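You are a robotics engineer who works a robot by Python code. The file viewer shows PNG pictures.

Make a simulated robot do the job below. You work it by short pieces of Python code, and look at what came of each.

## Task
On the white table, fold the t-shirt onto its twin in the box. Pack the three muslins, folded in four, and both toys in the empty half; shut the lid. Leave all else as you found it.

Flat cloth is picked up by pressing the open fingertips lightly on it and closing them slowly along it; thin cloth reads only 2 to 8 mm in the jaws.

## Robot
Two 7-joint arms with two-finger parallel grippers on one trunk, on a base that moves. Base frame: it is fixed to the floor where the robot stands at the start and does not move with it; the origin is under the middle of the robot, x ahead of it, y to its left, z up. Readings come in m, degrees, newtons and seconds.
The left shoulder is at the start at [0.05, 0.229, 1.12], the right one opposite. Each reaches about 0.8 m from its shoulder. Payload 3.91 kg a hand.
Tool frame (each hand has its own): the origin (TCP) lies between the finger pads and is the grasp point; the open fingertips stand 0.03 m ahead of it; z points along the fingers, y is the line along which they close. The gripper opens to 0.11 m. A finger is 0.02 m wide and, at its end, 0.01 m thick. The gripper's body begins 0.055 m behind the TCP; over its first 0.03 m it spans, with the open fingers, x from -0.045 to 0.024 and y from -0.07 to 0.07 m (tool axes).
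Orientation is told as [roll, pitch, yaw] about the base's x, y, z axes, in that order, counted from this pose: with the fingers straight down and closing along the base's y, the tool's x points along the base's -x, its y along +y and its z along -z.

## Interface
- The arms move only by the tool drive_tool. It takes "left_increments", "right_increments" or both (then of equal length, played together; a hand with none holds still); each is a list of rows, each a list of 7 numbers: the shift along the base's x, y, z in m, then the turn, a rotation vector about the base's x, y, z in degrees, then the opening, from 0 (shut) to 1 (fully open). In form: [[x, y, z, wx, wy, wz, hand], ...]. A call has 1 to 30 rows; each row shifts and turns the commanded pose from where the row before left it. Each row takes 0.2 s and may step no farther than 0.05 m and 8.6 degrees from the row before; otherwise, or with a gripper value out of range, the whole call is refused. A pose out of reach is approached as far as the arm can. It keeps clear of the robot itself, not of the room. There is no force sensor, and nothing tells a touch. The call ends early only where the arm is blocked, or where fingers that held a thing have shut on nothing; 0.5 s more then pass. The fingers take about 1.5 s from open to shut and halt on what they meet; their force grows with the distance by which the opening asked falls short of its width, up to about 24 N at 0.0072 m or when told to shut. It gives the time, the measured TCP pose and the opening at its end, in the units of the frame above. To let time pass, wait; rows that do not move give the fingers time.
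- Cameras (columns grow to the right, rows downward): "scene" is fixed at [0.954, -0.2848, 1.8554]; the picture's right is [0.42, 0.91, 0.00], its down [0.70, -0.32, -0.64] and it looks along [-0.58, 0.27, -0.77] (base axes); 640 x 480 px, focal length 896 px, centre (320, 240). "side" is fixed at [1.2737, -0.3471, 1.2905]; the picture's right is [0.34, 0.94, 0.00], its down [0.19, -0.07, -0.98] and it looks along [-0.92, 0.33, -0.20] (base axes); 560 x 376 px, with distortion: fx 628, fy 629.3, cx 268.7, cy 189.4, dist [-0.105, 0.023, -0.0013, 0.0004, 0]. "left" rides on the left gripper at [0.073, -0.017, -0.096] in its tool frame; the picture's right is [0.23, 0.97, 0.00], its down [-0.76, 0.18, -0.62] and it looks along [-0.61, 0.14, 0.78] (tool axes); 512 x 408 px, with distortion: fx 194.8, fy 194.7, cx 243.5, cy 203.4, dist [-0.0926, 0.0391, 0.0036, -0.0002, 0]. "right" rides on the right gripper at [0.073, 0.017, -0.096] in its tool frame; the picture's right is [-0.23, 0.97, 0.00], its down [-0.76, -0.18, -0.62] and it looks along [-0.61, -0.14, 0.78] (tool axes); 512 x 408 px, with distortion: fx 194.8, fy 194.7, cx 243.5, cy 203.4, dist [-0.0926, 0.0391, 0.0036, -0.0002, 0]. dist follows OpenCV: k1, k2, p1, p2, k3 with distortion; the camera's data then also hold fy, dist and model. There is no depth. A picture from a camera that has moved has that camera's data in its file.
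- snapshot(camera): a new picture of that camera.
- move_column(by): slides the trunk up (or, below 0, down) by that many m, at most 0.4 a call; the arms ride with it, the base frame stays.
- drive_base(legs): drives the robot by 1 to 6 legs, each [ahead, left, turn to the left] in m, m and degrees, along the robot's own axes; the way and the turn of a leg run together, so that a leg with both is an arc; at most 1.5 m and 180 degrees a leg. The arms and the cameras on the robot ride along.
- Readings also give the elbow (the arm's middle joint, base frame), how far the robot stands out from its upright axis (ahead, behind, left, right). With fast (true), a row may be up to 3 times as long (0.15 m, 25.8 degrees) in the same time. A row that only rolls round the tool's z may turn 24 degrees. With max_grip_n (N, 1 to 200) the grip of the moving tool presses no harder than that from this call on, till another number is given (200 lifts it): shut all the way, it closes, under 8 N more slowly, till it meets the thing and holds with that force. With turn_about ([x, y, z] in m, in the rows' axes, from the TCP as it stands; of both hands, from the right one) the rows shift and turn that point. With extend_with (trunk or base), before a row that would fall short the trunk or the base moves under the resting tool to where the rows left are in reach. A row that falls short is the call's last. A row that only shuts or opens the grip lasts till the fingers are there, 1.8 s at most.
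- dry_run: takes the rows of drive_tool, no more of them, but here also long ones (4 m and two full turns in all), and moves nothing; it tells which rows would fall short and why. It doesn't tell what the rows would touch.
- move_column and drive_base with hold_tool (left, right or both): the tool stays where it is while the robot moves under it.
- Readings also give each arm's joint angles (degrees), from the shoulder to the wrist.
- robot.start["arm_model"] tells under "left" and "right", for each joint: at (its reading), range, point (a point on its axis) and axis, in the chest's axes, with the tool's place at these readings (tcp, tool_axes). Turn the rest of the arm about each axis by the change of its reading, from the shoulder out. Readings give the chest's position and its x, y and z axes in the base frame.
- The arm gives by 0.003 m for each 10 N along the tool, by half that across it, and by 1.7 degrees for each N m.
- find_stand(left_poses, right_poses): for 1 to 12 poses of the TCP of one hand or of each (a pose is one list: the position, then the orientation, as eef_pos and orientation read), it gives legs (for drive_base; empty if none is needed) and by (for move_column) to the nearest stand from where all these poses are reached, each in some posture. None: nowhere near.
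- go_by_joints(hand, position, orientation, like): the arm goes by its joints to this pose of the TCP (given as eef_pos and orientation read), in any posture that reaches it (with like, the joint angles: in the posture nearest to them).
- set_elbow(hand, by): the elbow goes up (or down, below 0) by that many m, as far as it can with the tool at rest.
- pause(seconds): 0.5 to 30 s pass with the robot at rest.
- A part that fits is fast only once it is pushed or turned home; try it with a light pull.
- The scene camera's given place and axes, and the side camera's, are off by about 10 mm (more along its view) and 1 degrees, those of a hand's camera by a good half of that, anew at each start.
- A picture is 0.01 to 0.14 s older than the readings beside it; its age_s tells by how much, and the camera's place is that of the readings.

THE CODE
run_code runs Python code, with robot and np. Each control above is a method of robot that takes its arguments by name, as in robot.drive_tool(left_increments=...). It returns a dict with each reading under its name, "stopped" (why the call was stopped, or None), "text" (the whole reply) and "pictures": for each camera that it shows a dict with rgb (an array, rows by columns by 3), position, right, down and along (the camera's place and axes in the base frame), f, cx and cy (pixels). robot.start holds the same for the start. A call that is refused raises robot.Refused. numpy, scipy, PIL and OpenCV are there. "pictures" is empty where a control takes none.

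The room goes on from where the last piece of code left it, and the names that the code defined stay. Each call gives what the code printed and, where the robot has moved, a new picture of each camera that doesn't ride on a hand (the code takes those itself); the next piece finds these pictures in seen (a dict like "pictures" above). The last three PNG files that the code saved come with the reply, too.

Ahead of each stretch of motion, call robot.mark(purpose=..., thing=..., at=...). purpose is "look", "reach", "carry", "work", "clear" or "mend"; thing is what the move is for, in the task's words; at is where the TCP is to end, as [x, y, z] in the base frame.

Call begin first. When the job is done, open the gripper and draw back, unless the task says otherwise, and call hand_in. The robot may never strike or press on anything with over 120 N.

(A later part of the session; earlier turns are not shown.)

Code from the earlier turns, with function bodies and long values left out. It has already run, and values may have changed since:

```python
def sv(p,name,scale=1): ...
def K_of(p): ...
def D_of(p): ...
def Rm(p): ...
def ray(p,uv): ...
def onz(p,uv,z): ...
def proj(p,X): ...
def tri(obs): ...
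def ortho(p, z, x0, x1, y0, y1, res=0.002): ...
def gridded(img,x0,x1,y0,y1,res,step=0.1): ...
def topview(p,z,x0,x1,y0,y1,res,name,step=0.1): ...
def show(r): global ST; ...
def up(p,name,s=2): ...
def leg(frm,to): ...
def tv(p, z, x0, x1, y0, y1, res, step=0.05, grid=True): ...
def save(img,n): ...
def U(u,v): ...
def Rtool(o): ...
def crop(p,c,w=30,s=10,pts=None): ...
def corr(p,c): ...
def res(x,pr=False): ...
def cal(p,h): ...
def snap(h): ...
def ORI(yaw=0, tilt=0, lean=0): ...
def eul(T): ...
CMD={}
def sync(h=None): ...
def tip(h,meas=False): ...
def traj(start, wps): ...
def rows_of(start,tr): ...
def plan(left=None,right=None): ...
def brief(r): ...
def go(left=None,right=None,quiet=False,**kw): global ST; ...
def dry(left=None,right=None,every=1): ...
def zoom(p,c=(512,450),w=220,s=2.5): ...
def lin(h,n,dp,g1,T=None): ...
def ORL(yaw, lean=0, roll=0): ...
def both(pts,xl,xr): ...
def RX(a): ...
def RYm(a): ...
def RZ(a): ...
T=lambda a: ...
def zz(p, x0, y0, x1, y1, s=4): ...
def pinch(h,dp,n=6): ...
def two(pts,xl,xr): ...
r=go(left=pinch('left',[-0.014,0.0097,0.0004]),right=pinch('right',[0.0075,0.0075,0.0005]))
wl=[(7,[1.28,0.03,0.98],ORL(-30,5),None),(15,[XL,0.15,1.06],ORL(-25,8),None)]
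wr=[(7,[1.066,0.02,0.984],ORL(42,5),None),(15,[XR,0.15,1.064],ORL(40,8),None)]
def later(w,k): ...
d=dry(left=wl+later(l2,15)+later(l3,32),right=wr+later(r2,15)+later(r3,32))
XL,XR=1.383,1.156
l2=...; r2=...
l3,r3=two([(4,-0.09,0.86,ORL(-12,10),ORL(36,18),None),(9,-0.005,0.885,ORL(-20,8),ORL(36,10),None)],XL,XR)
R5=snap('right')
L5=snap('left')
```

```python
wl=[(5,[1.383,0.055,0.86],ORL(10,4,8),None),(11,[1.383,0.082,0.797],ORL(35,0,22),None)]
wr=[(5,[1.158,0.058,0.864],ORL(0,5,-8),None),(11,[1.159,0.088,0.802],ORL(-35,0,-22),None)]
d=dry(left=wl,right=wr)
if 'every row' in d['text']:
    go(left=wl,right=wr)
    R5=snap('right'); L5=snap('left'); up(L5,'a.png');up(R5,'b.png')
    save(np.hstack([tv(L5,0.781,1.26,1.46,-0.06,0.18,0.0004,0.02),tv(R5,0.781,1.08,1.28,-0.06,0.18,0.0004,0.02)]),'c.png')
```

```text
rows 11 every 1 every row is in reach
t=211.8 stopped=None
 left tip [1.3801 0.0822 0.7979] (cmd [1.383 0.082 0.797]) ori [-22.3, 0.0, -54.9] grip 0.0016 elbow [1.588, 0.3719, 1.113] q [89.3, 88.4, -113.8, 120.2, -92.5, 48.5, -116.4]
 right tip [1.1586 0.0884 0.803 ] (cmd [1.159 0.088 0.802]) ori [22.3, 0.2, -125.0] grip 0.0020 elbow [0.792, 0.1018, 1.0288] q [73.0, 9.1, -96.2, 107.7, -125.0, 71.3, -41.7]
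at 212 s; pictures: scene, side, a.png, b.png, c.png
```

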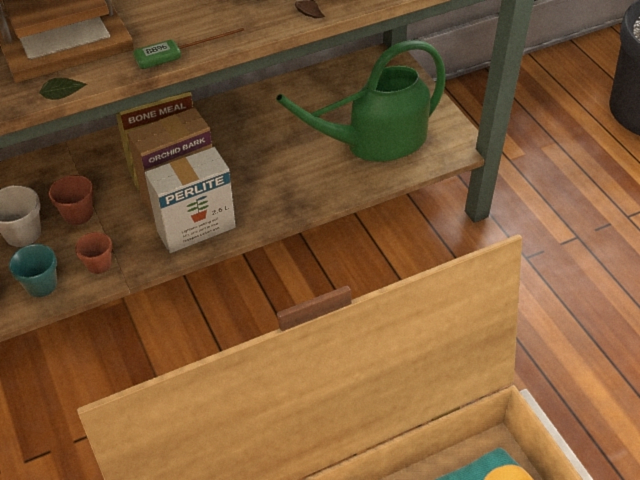

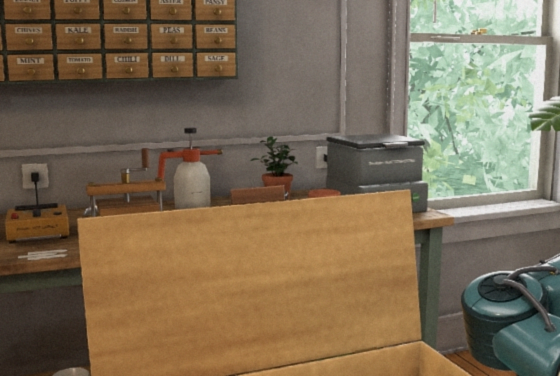

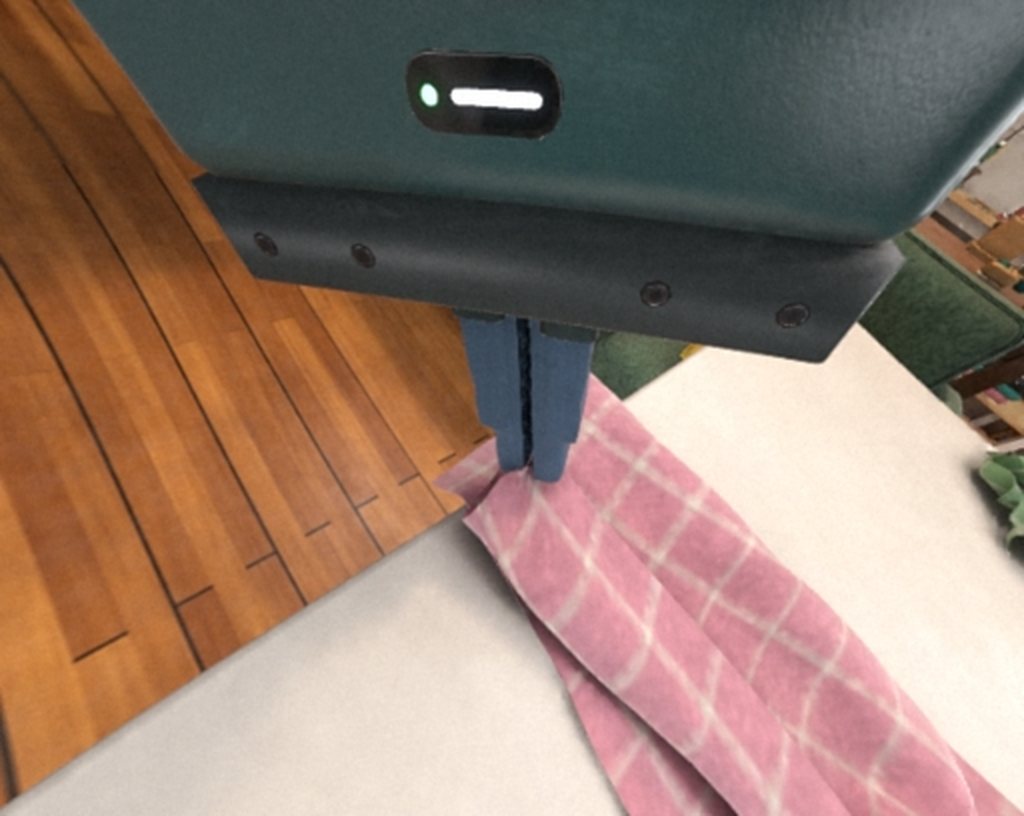

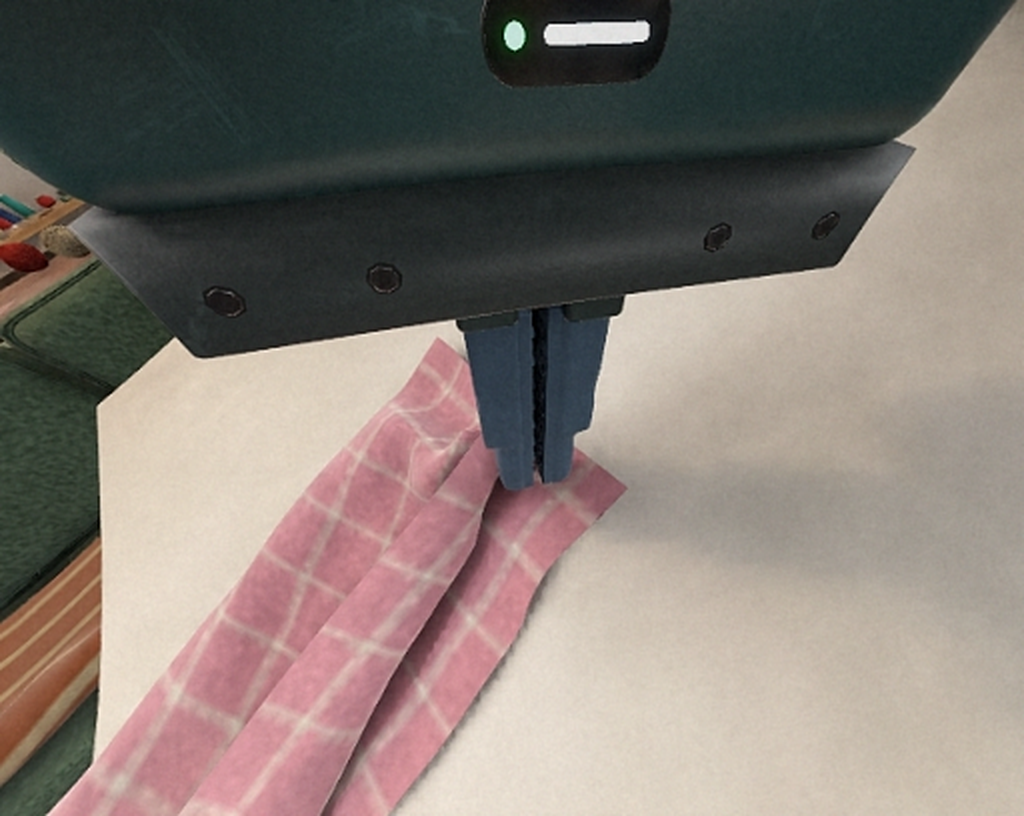

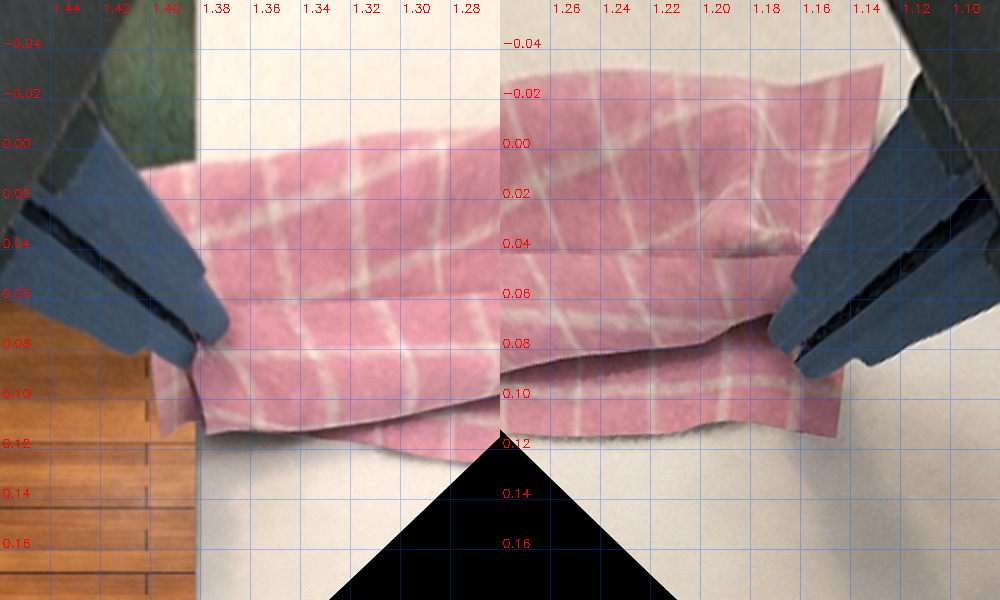

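```python
robot.mark(purpose='mend',thing="the pink muslin's twisted corners",at=[1.159,0.09,0.83])
wl=[(7,[1.381,0.03,0.865],ORL(5,5,8),None),(12,[1.381,0.04,0.868],RX(-12)@ORL(-22,0),None),(19,[1.381,0.085,0.805],RX(-30)@ORL(-28,0),None)]
wr=[(7,[1.159,0.032,0.869],ORL(12,3,-6),None),(12,[1.159,0.042,0.872],RX(-10)@ORL(45,0),None),(19,[1.159,0.09,0.809],RX(-30)@ORL(70,0),None)]
d=dry(left=wl,right=wr)
if 'every row' in d['text']:
    go(left=wl,right=wr)
    R5=snap('right'); L5=snap('left'); up(L5,'a.png');up(R5,'b.png')
    save(np.hstack([tv(L5,0.781,1.2,1.46,-0.06,0.18,0.0004,0.02),tv(R5,0.781,1.08,1.34,-0.06,0.18,0.0004,0.02)]),'c.png')
```

```text
rows 19 every 1 every row is in reach
t=216.2 stopped=None
 left tip [1.3795 0.084  0.8054] (cmd [1.381 0.085 0.805]) ori [15.2, -26.0, -121.5] grip 0.0016 elbow [1.588, 0.3769, 1.1102] q [87.8, 89.2, -119.4, 137.3, -143.7, 53.9, -141.0]
 right tip [1.1571 0.0893 0.8103] (cmd [1.159 0.09  0.809]) ori [-28.5, -10.2, -17.5] grip 0.0016 elbow [0.9001, 0.0968, 1.1189] q [91.1, -11.2, -113.1, 104.0, -122.0, 82.1, -126.4]
at 216 s; pictures: scene, side, a.png, b.png, c.png
```

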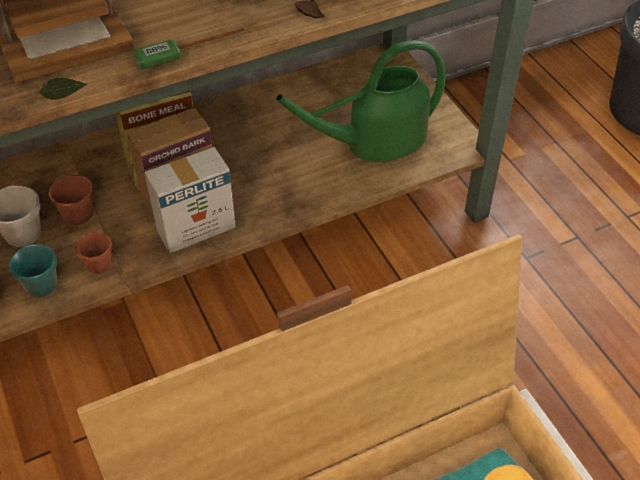

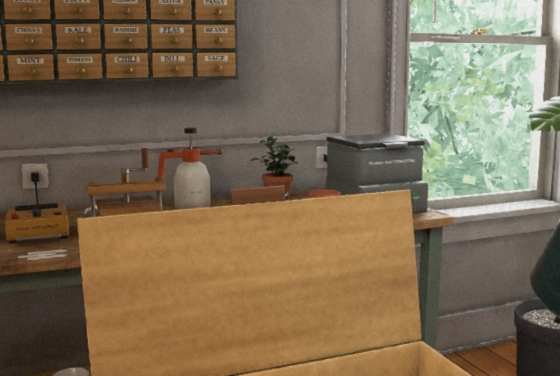

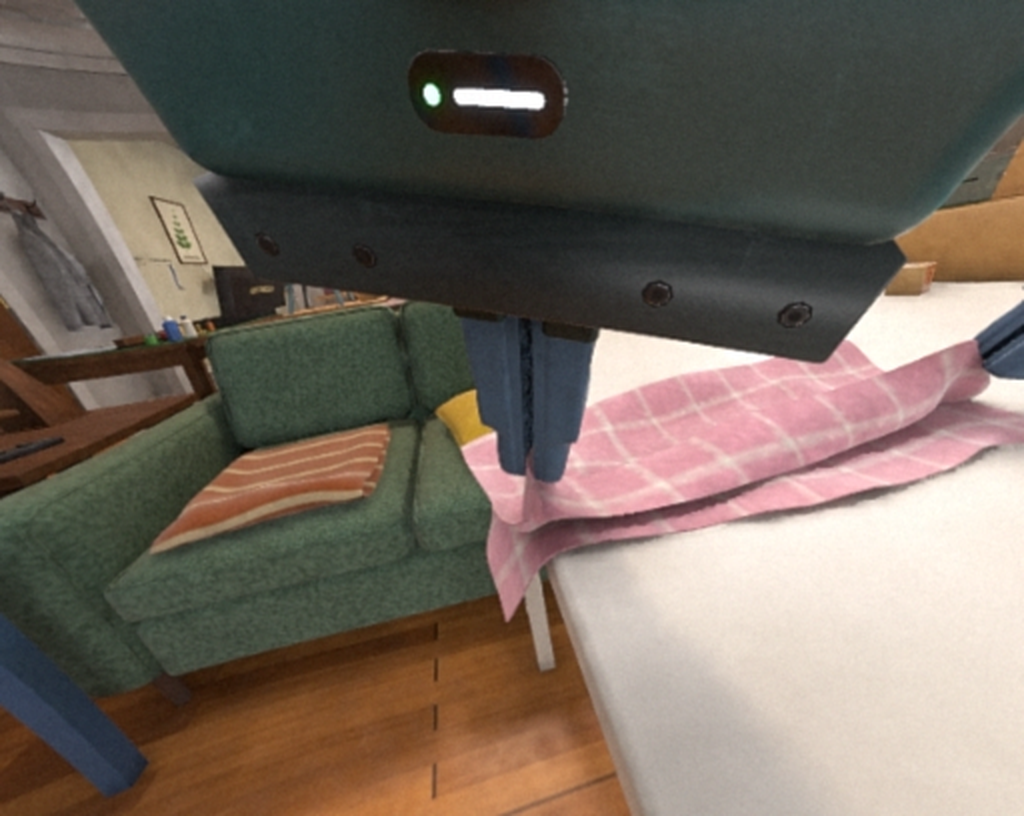

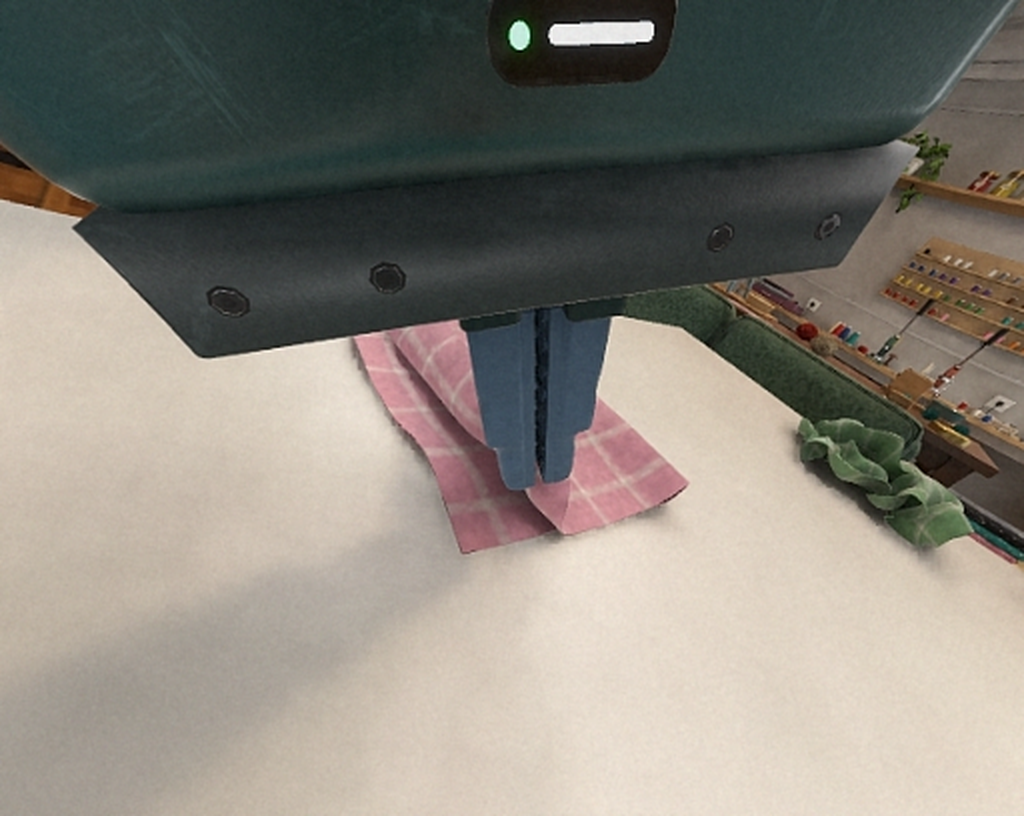

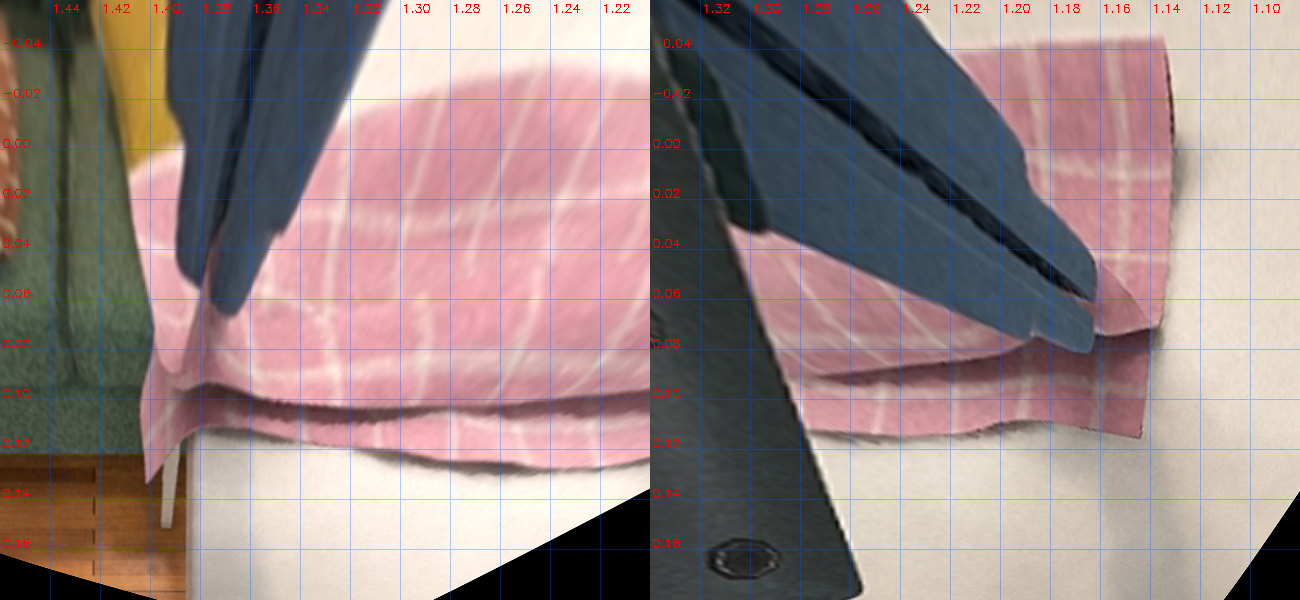

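```python
go(left=[(1,[1.381,0.085,0.804],None,0.012),(3,[1.383,0.089,0.806],None,0.028),(6,[1.39,0.11,0.84],None,0.035),(12,[1.40,0.09,0.89],ORL(-5,0),0.05)])
L5=snap('left'); R5=snap('right'); up(L5,'a.png')
save(tv(L5,0.783,1.1,1.46,-0.08,0.2,0.0004,0.02),'c.png')
```

```text
t=219.2 stopped=None
 left tip [1.3985 0.0887 0.8912] (cmd [1.4  0.09 0.89]) ori [0.1, 0.1, -95.0] grip 0.0504 elbow [1.5811, 0.326, 1.1303] q [101.9, 80.1, -104.7, 121.8, -89.9, 86.5, -143.6]
 right tip [1.1575 0.0897 0.8101] (cmd [1.159 0.09  0.809]) ori [-28.4, -10.2, -17.6] grip 0.0016 elbow [0.9, 0.097, 1.1178] q [91.2, -11.2, -113.0, 104.0, -121.8, 82.2, -126.4]
at 219 s; pictures: scene, side, a.png, c.png
```

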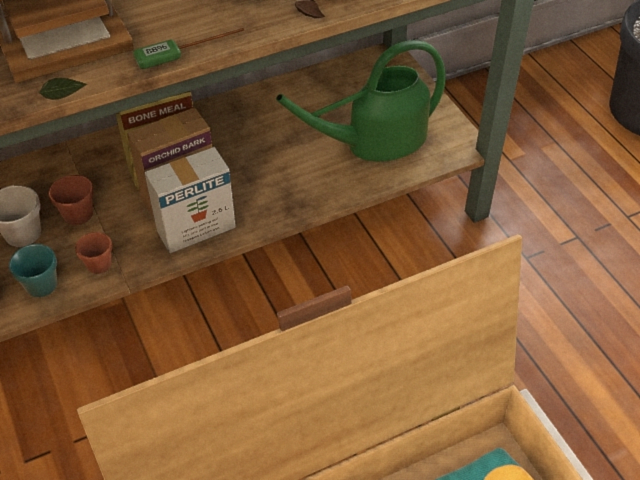

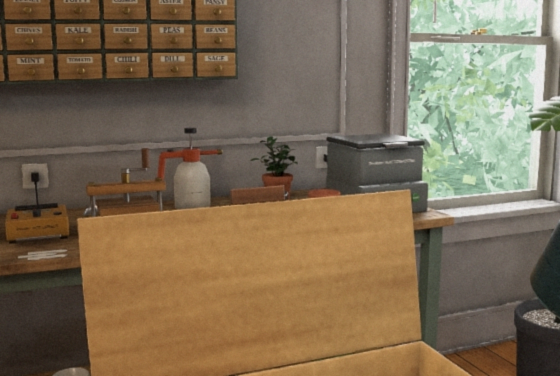

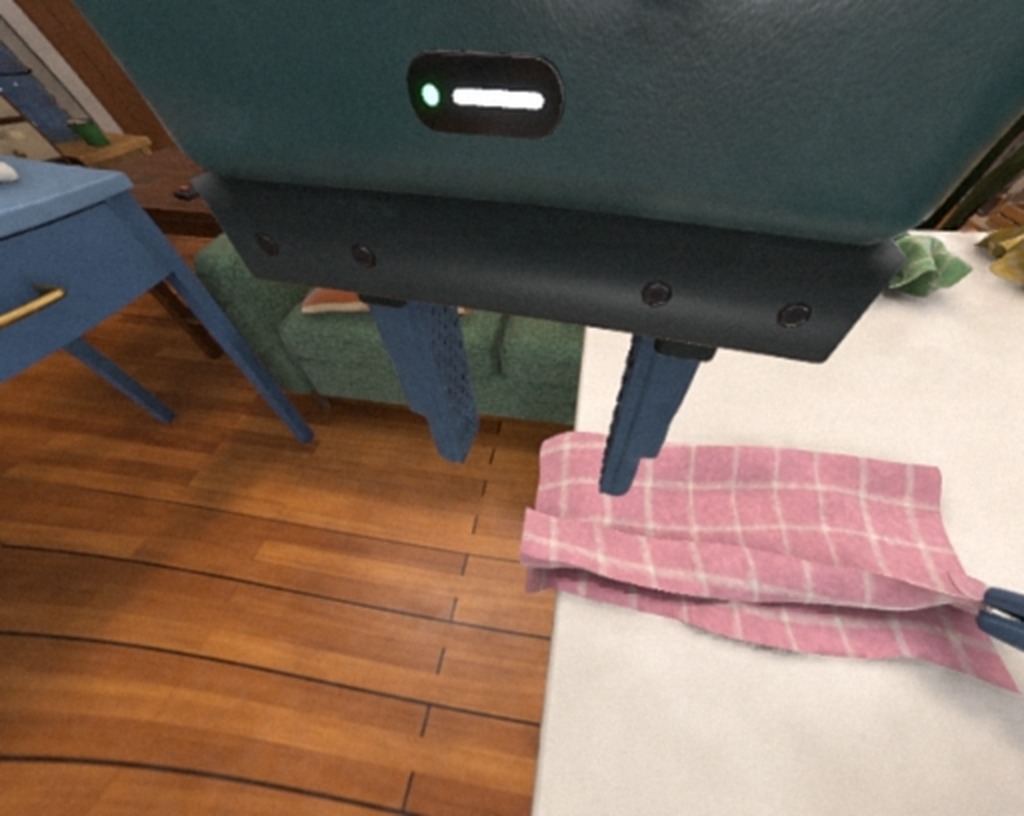

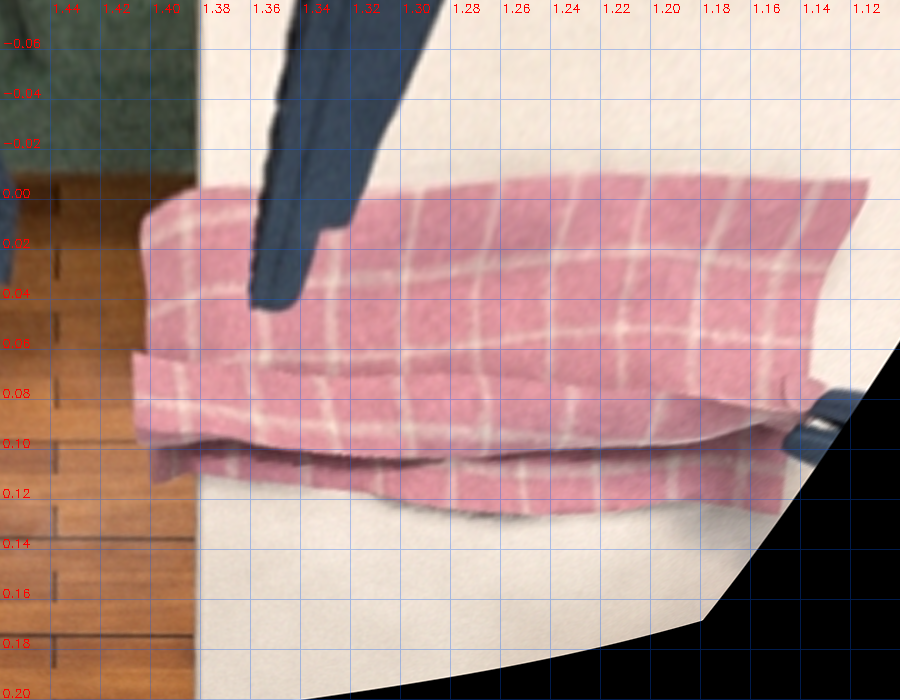

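```python
robot.mark(purpose='mend',thing="the pink muslin's folded-back edge",at=[1.367,0.083,0.81])
wl=[(13,[1.368,0.084,0.815],ORL(88,0),0.022)]
d=dry(left=wl)
if 'every row' in d['text']:
    go(left=wl)
    L5=snap('left'); up(L5,'a.png')
    save(tv(L5,0.785,1.28,1.44,0.0,0.16,0.00025,0.01),'c.png')
```

```text
rows 13 every 1 every row is in reach
t=222.2 stopped=None
 left tip [1.3666 0.0832 0.8153] (cmd [1.368 0.084 0.815]) ori [0.2, -0.1, -1.9] grip 0.0216 elbow [1.5689, 0.287, 1.1201] q [92.3, 72.6, -110.2, 120.2, -98.5, 74.4, -43.4]
 right tip [1.1574 0.0893 0.8101] (cmd [1.159 0.09  0.809]) ori [-28.5, -10.2, -17.6] grip 0.0016 elbow [0.9, 0.097, 1.119] q [90.9, -11.3, -113.3, 103.8, -122.1, 82.0, -126.3]
at 222 s; pictures: scene, side, a.png, c.png
```

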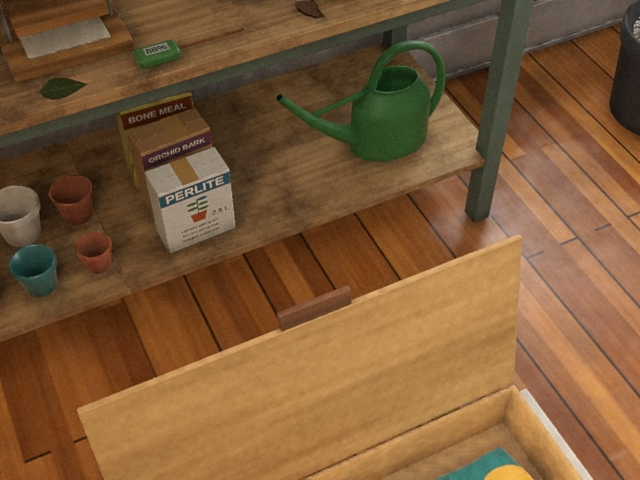

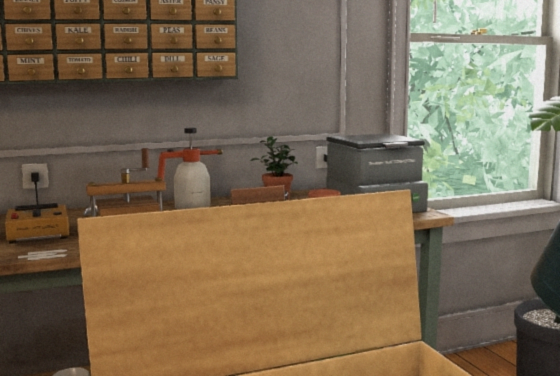

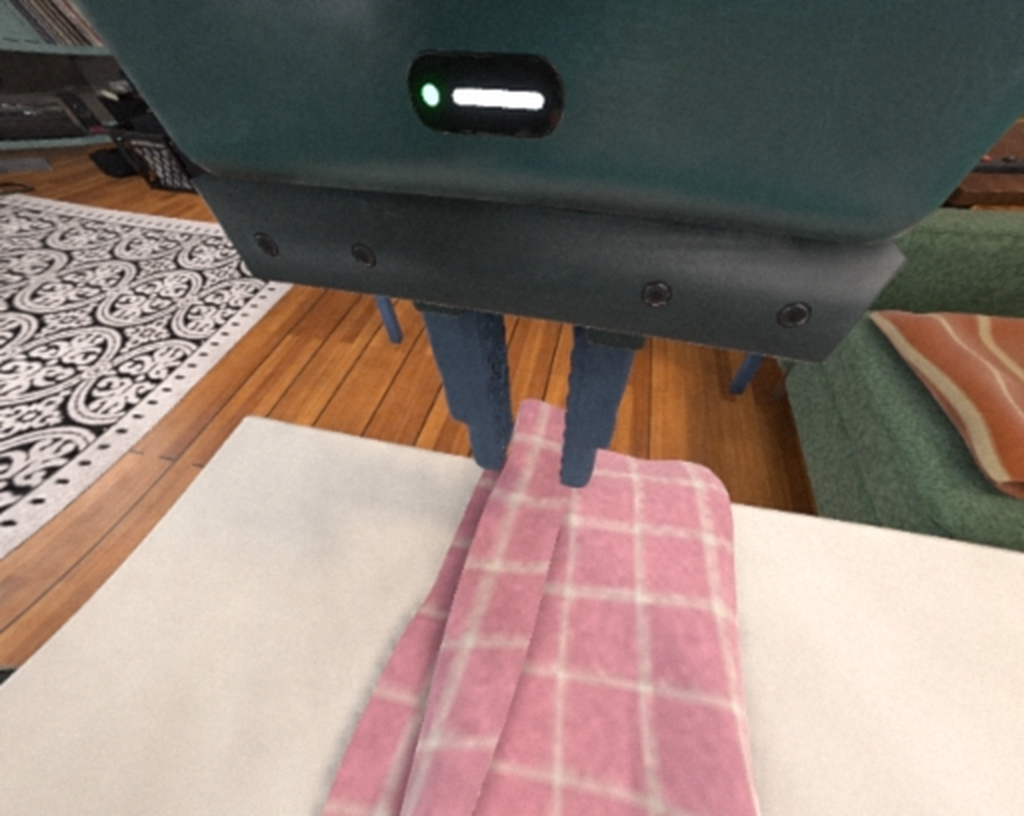

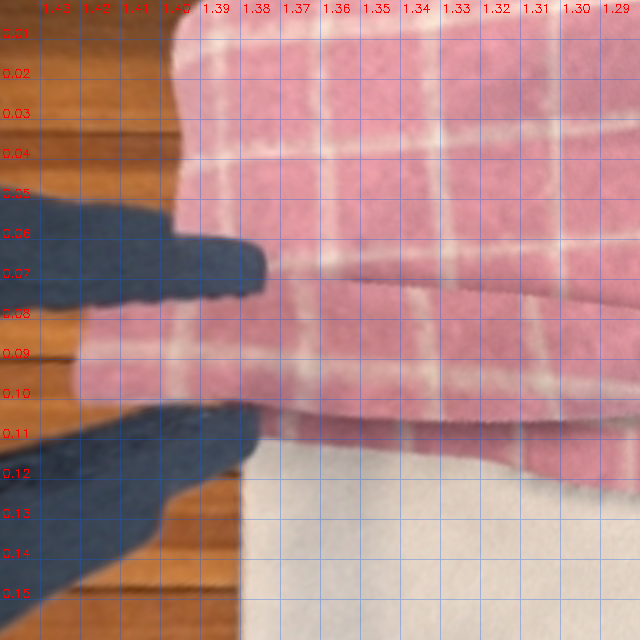

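```python
go(left=[(4,[1.369,0.0835,0.779],None,None)])
r=go(left=pinch('left',[0,0.0095,0.0003],5))
if r['left_grip_width']>0.0005:
    go(left=[(6,[1.367,0.055,0.86],None,None)],right=[(6,[1.159,0.05,0.865],RX(-18)@ORL(80,0),None)])
L5=snap('left'); R5=snap('right'); up(L5,'a.png'); up(R5,'b.png')
```

```text
t=223.4 stopped=None
 left tip [1.3673 0.0835 0.7801] (cmd [1.369  0.0835 0.779 ]) ori [0.3, -0.1, -2.1] grip 0.0216 elbow [1.5662, 0.2791, 1.1103] q [87.6, 70.8, -111.8, 117.7, -102.3, 69.5, -42.9]
 right tip [1.1573 0.0896 0.8104] (cmd [1.159 0.09  0.809]) ori [-28.5, -10.2, -17.6] grip 0.0016 elbow [0.9, 0.097, 1.119] q [90.9, -11.3, -113.3, 103.8, -122.1, 82.0, -126.3]
t=224.7 stopped=None
 left tip [1.3677 0.0919 0.7803] (cmd [1.369  0.093  0.7796]) ori [-0.1, 0.0, -2.1] grip 0.0000 elbow [1.5689, 0.2871, 1.1099] q [87.4, 72.4, -111.9, 119.8, -103.4, 69.3, -42.2]
 right tip [1.1573 0.0896 0.8101] (cmd [1.159 0.09  0.809]) ori [-28.4, -10.2, -17.6] grip 0.0016 elbow [0.9, 0.097, 1.119] q [90.9, -11.3, -113.3, 103.8, -122.1, 82.0, -126.4]
at 225 s; pictures: scene, side, a.png, b.png
```

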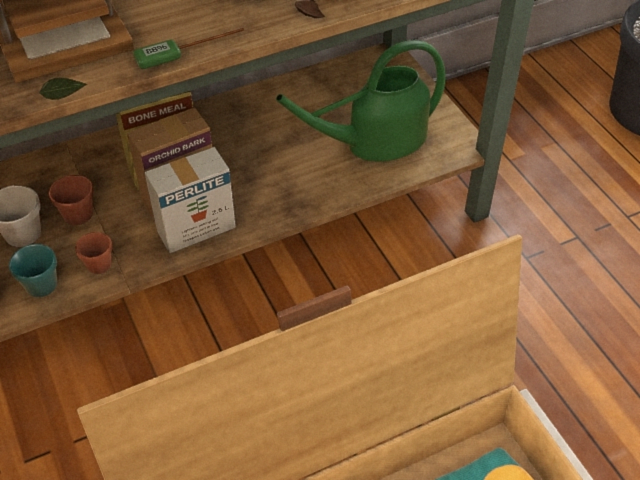

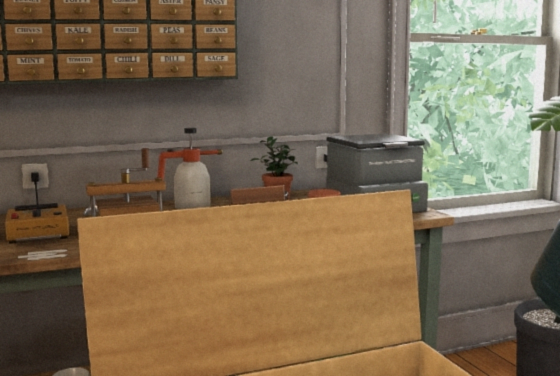

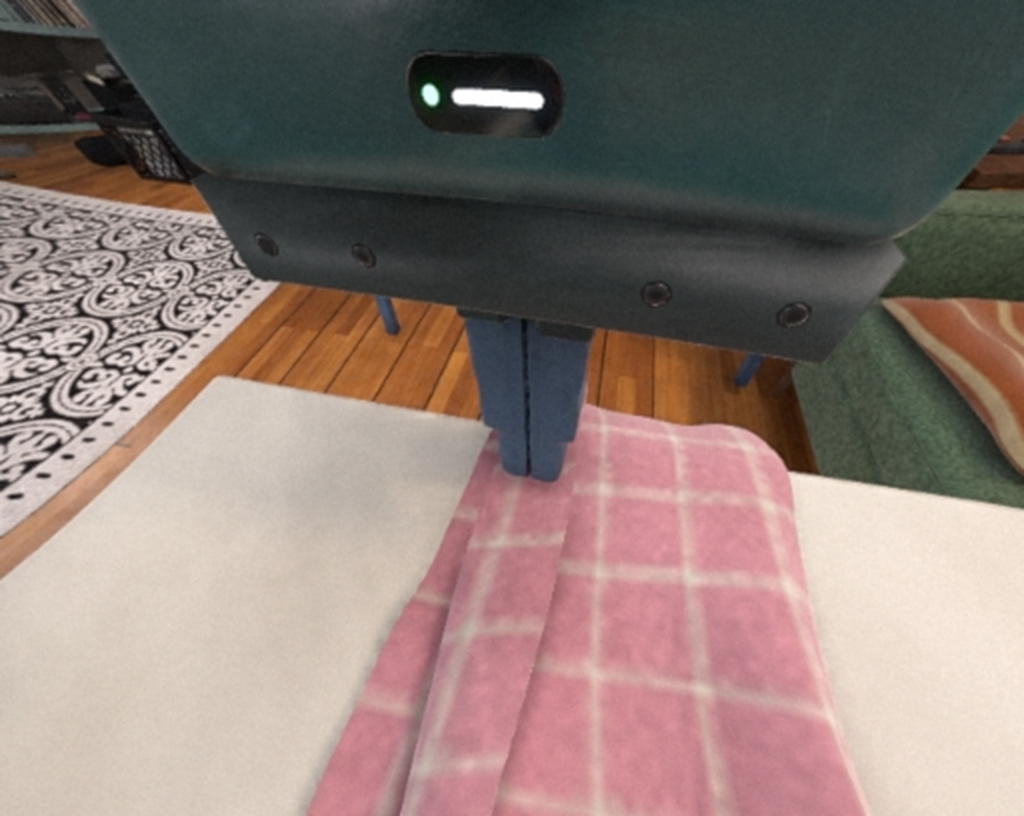

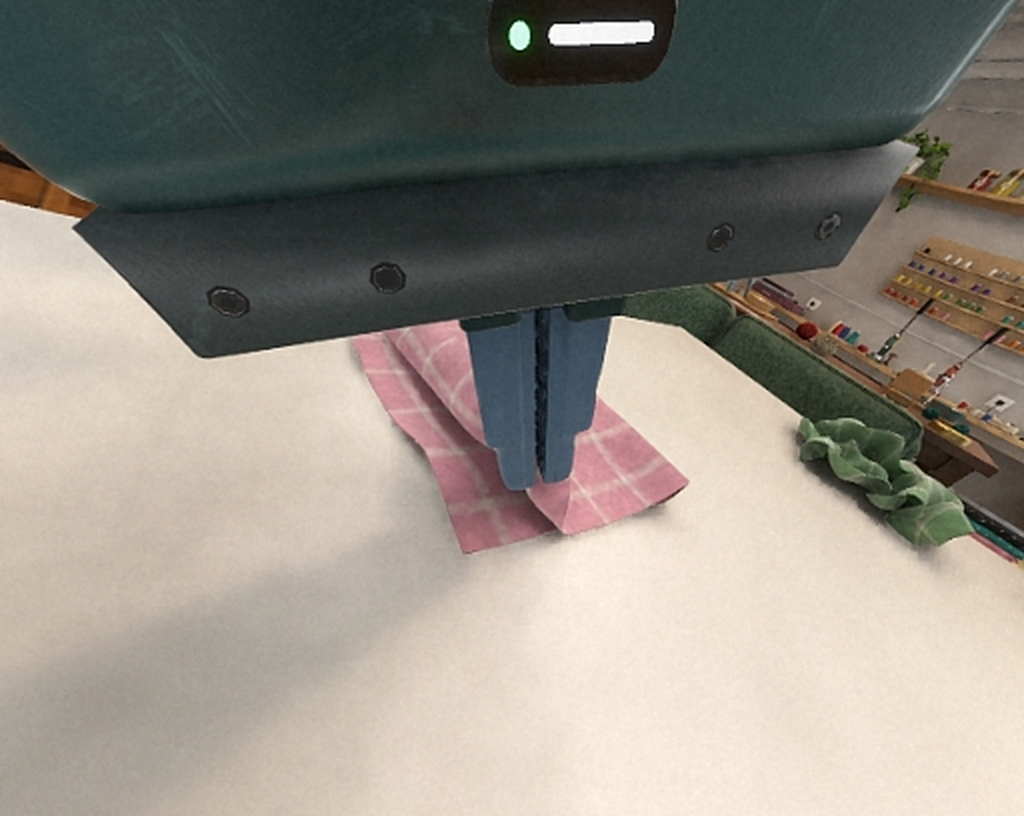

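```python
go(left=[(2,[1.369,0.089,0.792],None,0.012),(5,[1.367,0.084,0.792],ORL(88,0,-0.7),0.024),(8,[1.366,0.084,0.777],None,0.024)])
L5=snap('left'); a=zoom(L5,s=3)
r=go(left=pinch('left',[0,0.0105,0.0003],7))
L5=snap('left'); save(np.hstack([a,zoom(L5,s=3)]),'a.png')
```

```text
t=227.3 stopped=None
 left tip [1.3642 0.082  0.7796] (cmd [1.366 0.084 0.777]) ori [0.7, 0.1, -2.1] grip 0.0232 elbow [1.564, 0.276, 1.1089] q [86.9, 70.1, -110.9, 117.2, -101.8, 69.9, -42.9]
 right tip [1.1572 0.0896 0.81  ] (cmd [1.159 0.09  0.809]) ori [-28.4, -10.2, -17.6] grip 0.0016 elbow [0.9, 0.097, 1.119] q [90.9, -11.3, -113.3, 103.8, -122.1, 82.0, -126.3]
t=229.5 stopped=None
 left tip [1.3638 0.0926 0.7817] (cmd [1.366  0.0945 0.7776]) ori [0.5, 0.0, -2.4] grip 0.0032 elbow [1.5668, 0.2839, 1.1089] q [86.8, 71.7, -110.9, 119.6, -102.9, 70.2, -42.1]
 right tip [1.1573 0.0897 0.8102] (cmd [1.159 0.09  0.809]) ori [-28.4, -10.2, -17.6] grip 0.0016 elbow [0.9, 0.097, 1.119] q [90.9, -11.3, -113.3, 103.8, -122.1, 82.0, -126.4]
at 230 s; pictures: scene, side, a.png
```

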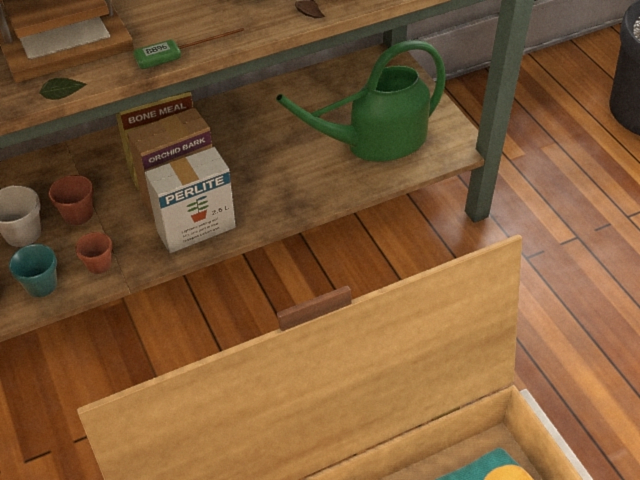

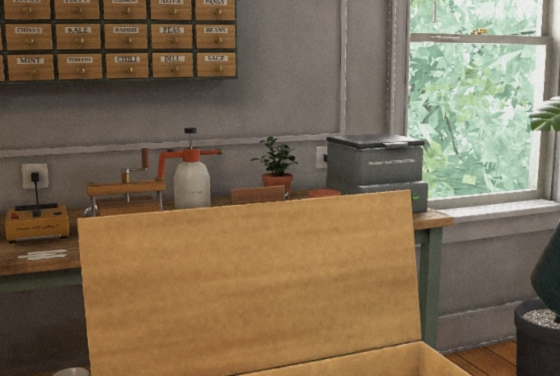

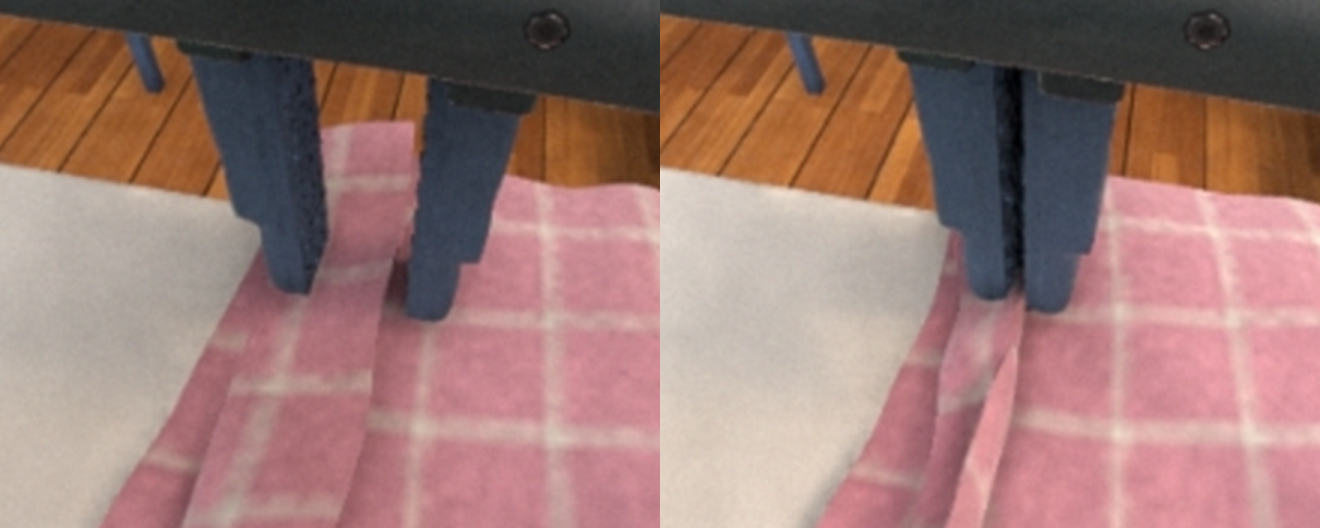

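```python
go(left=[(2,[1.366,0.0935,0.783],None,0.013),(5,[1.367,0.099,0.793],ORL(88,0,0),0.016)])
L5=snap('left'); save(zoom(L5,s=4),'a.png')
```

```text
t=230.8 stopped=None
 left tip [1.3651 0.0985 0.7936] (cmd [1.367 0.099 0.793]) ori [0.1, 0.1, -2.1] grip 0.0160 elbow [1.5712, 0.2942, 1.1119] q [87.8, 73.8, -110.0, 122.0, -102.5, 71.7, -41.9]
 right tip [1.1573 0.0894 0.8102] (cmd [1.159 0.09  0.809]) ori [-28.4, -10.2, -17.6] grip 0.0016 elbow [0.9, 0.0971, 1.12] q [91.0, -11.3, -113.3, 103.8, -122.1, 82.0, -126.4]
at 231 s; pictures: scene, side, a.png
```

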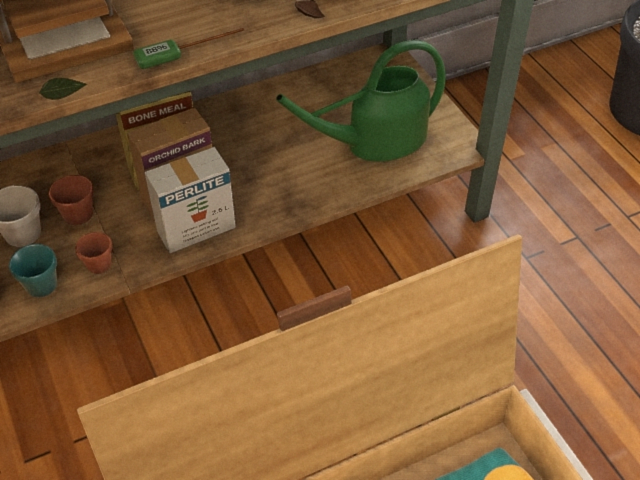

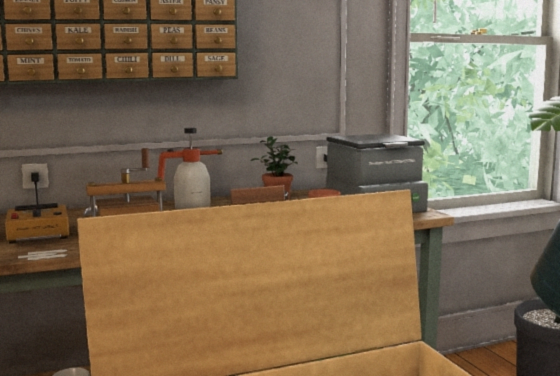

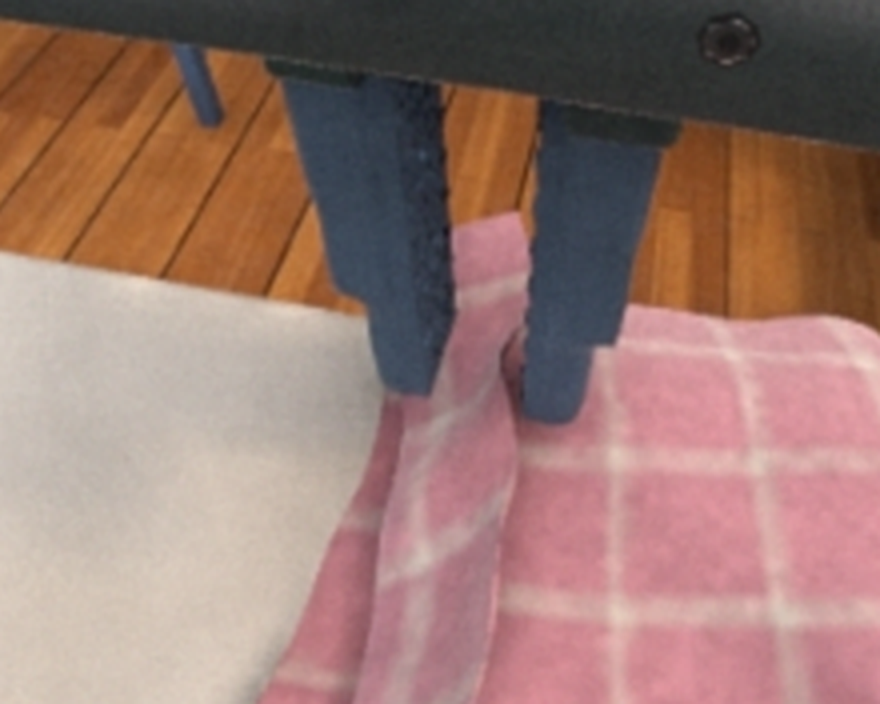

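```python
r=go(left=[(4,[1.367,0.104,0.7915],None,0),(5,[1.367,0.104,0.792],None,0)])
if r['left_grip_width']>0.0005:
    go(left=[(2,[1.367,0.102,0.81],None,None),(8,[1.368,0.04,0.875],None,None)],right=[(2,[1.159,0.088,0.82],RX(-28)@ORL(72,0),None),(8,[1.159,0.035,0.875],RX(-18)@ORL(72,0),None)])
L5=snap('left'); R5=snap('right'); up(L5,'a.png'); up(R5,'b.png')
save(np.hstack([tv(L5,0.781,1.2,1.46,-0.06,0.18,0.0004,0.02),tv(R5,0.781,1.08,1.34,-0.06,0.18,0.0004,0.02)]),'c.png')
```

```text
t=232.5 stopped=None
 left tip [1.3655 0.1038 0.7923] (cmd [1.367 0.104 0.792]) ori [0.1, 0.1, -2.1] grip 0.0016 elbow [1.573, 0.2981, 1.1109] q [87.5, 74.6, -110.1, 123.0, -103.1, 71.6, -41.5]
 right tip [1.1574 0.0896 0.8101] (cmd [1.159 0.09  0.809]) ori [-28.4, -10.2, -17.6] grip 0.0016 elbow [0.9001, 0.097, 1.1191] q [90.9, -11.3, -113.3, 103.8, -122.1, 82.0, -126.4]
t=234.7 stopped=None
 left tip [1.3656 0.0397 0.8752] (cmd [1.368 0.04  0.875]) ori [0.1, 0.2, -2.1] grip 0.0016 elbow [1.5601, 0.266, 1.1349] q [98.5, 68.2, -104.8, 113.1, -89.6, 82.4, -47.8]
 right tip [1.1569 0.0346 0.8761] (cmd [1.159 0.035 0.875]) ori [-17.3, -5.7, -17.3] grip 0.0016 elbow [0.862, 0.0901, 1.1461] q [95.7, -4.0, -101.5, 93.4, -103.2, 80.3, -152.0]
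at 235 s; pictures: scene, side, a.png, b.png, c.png
```

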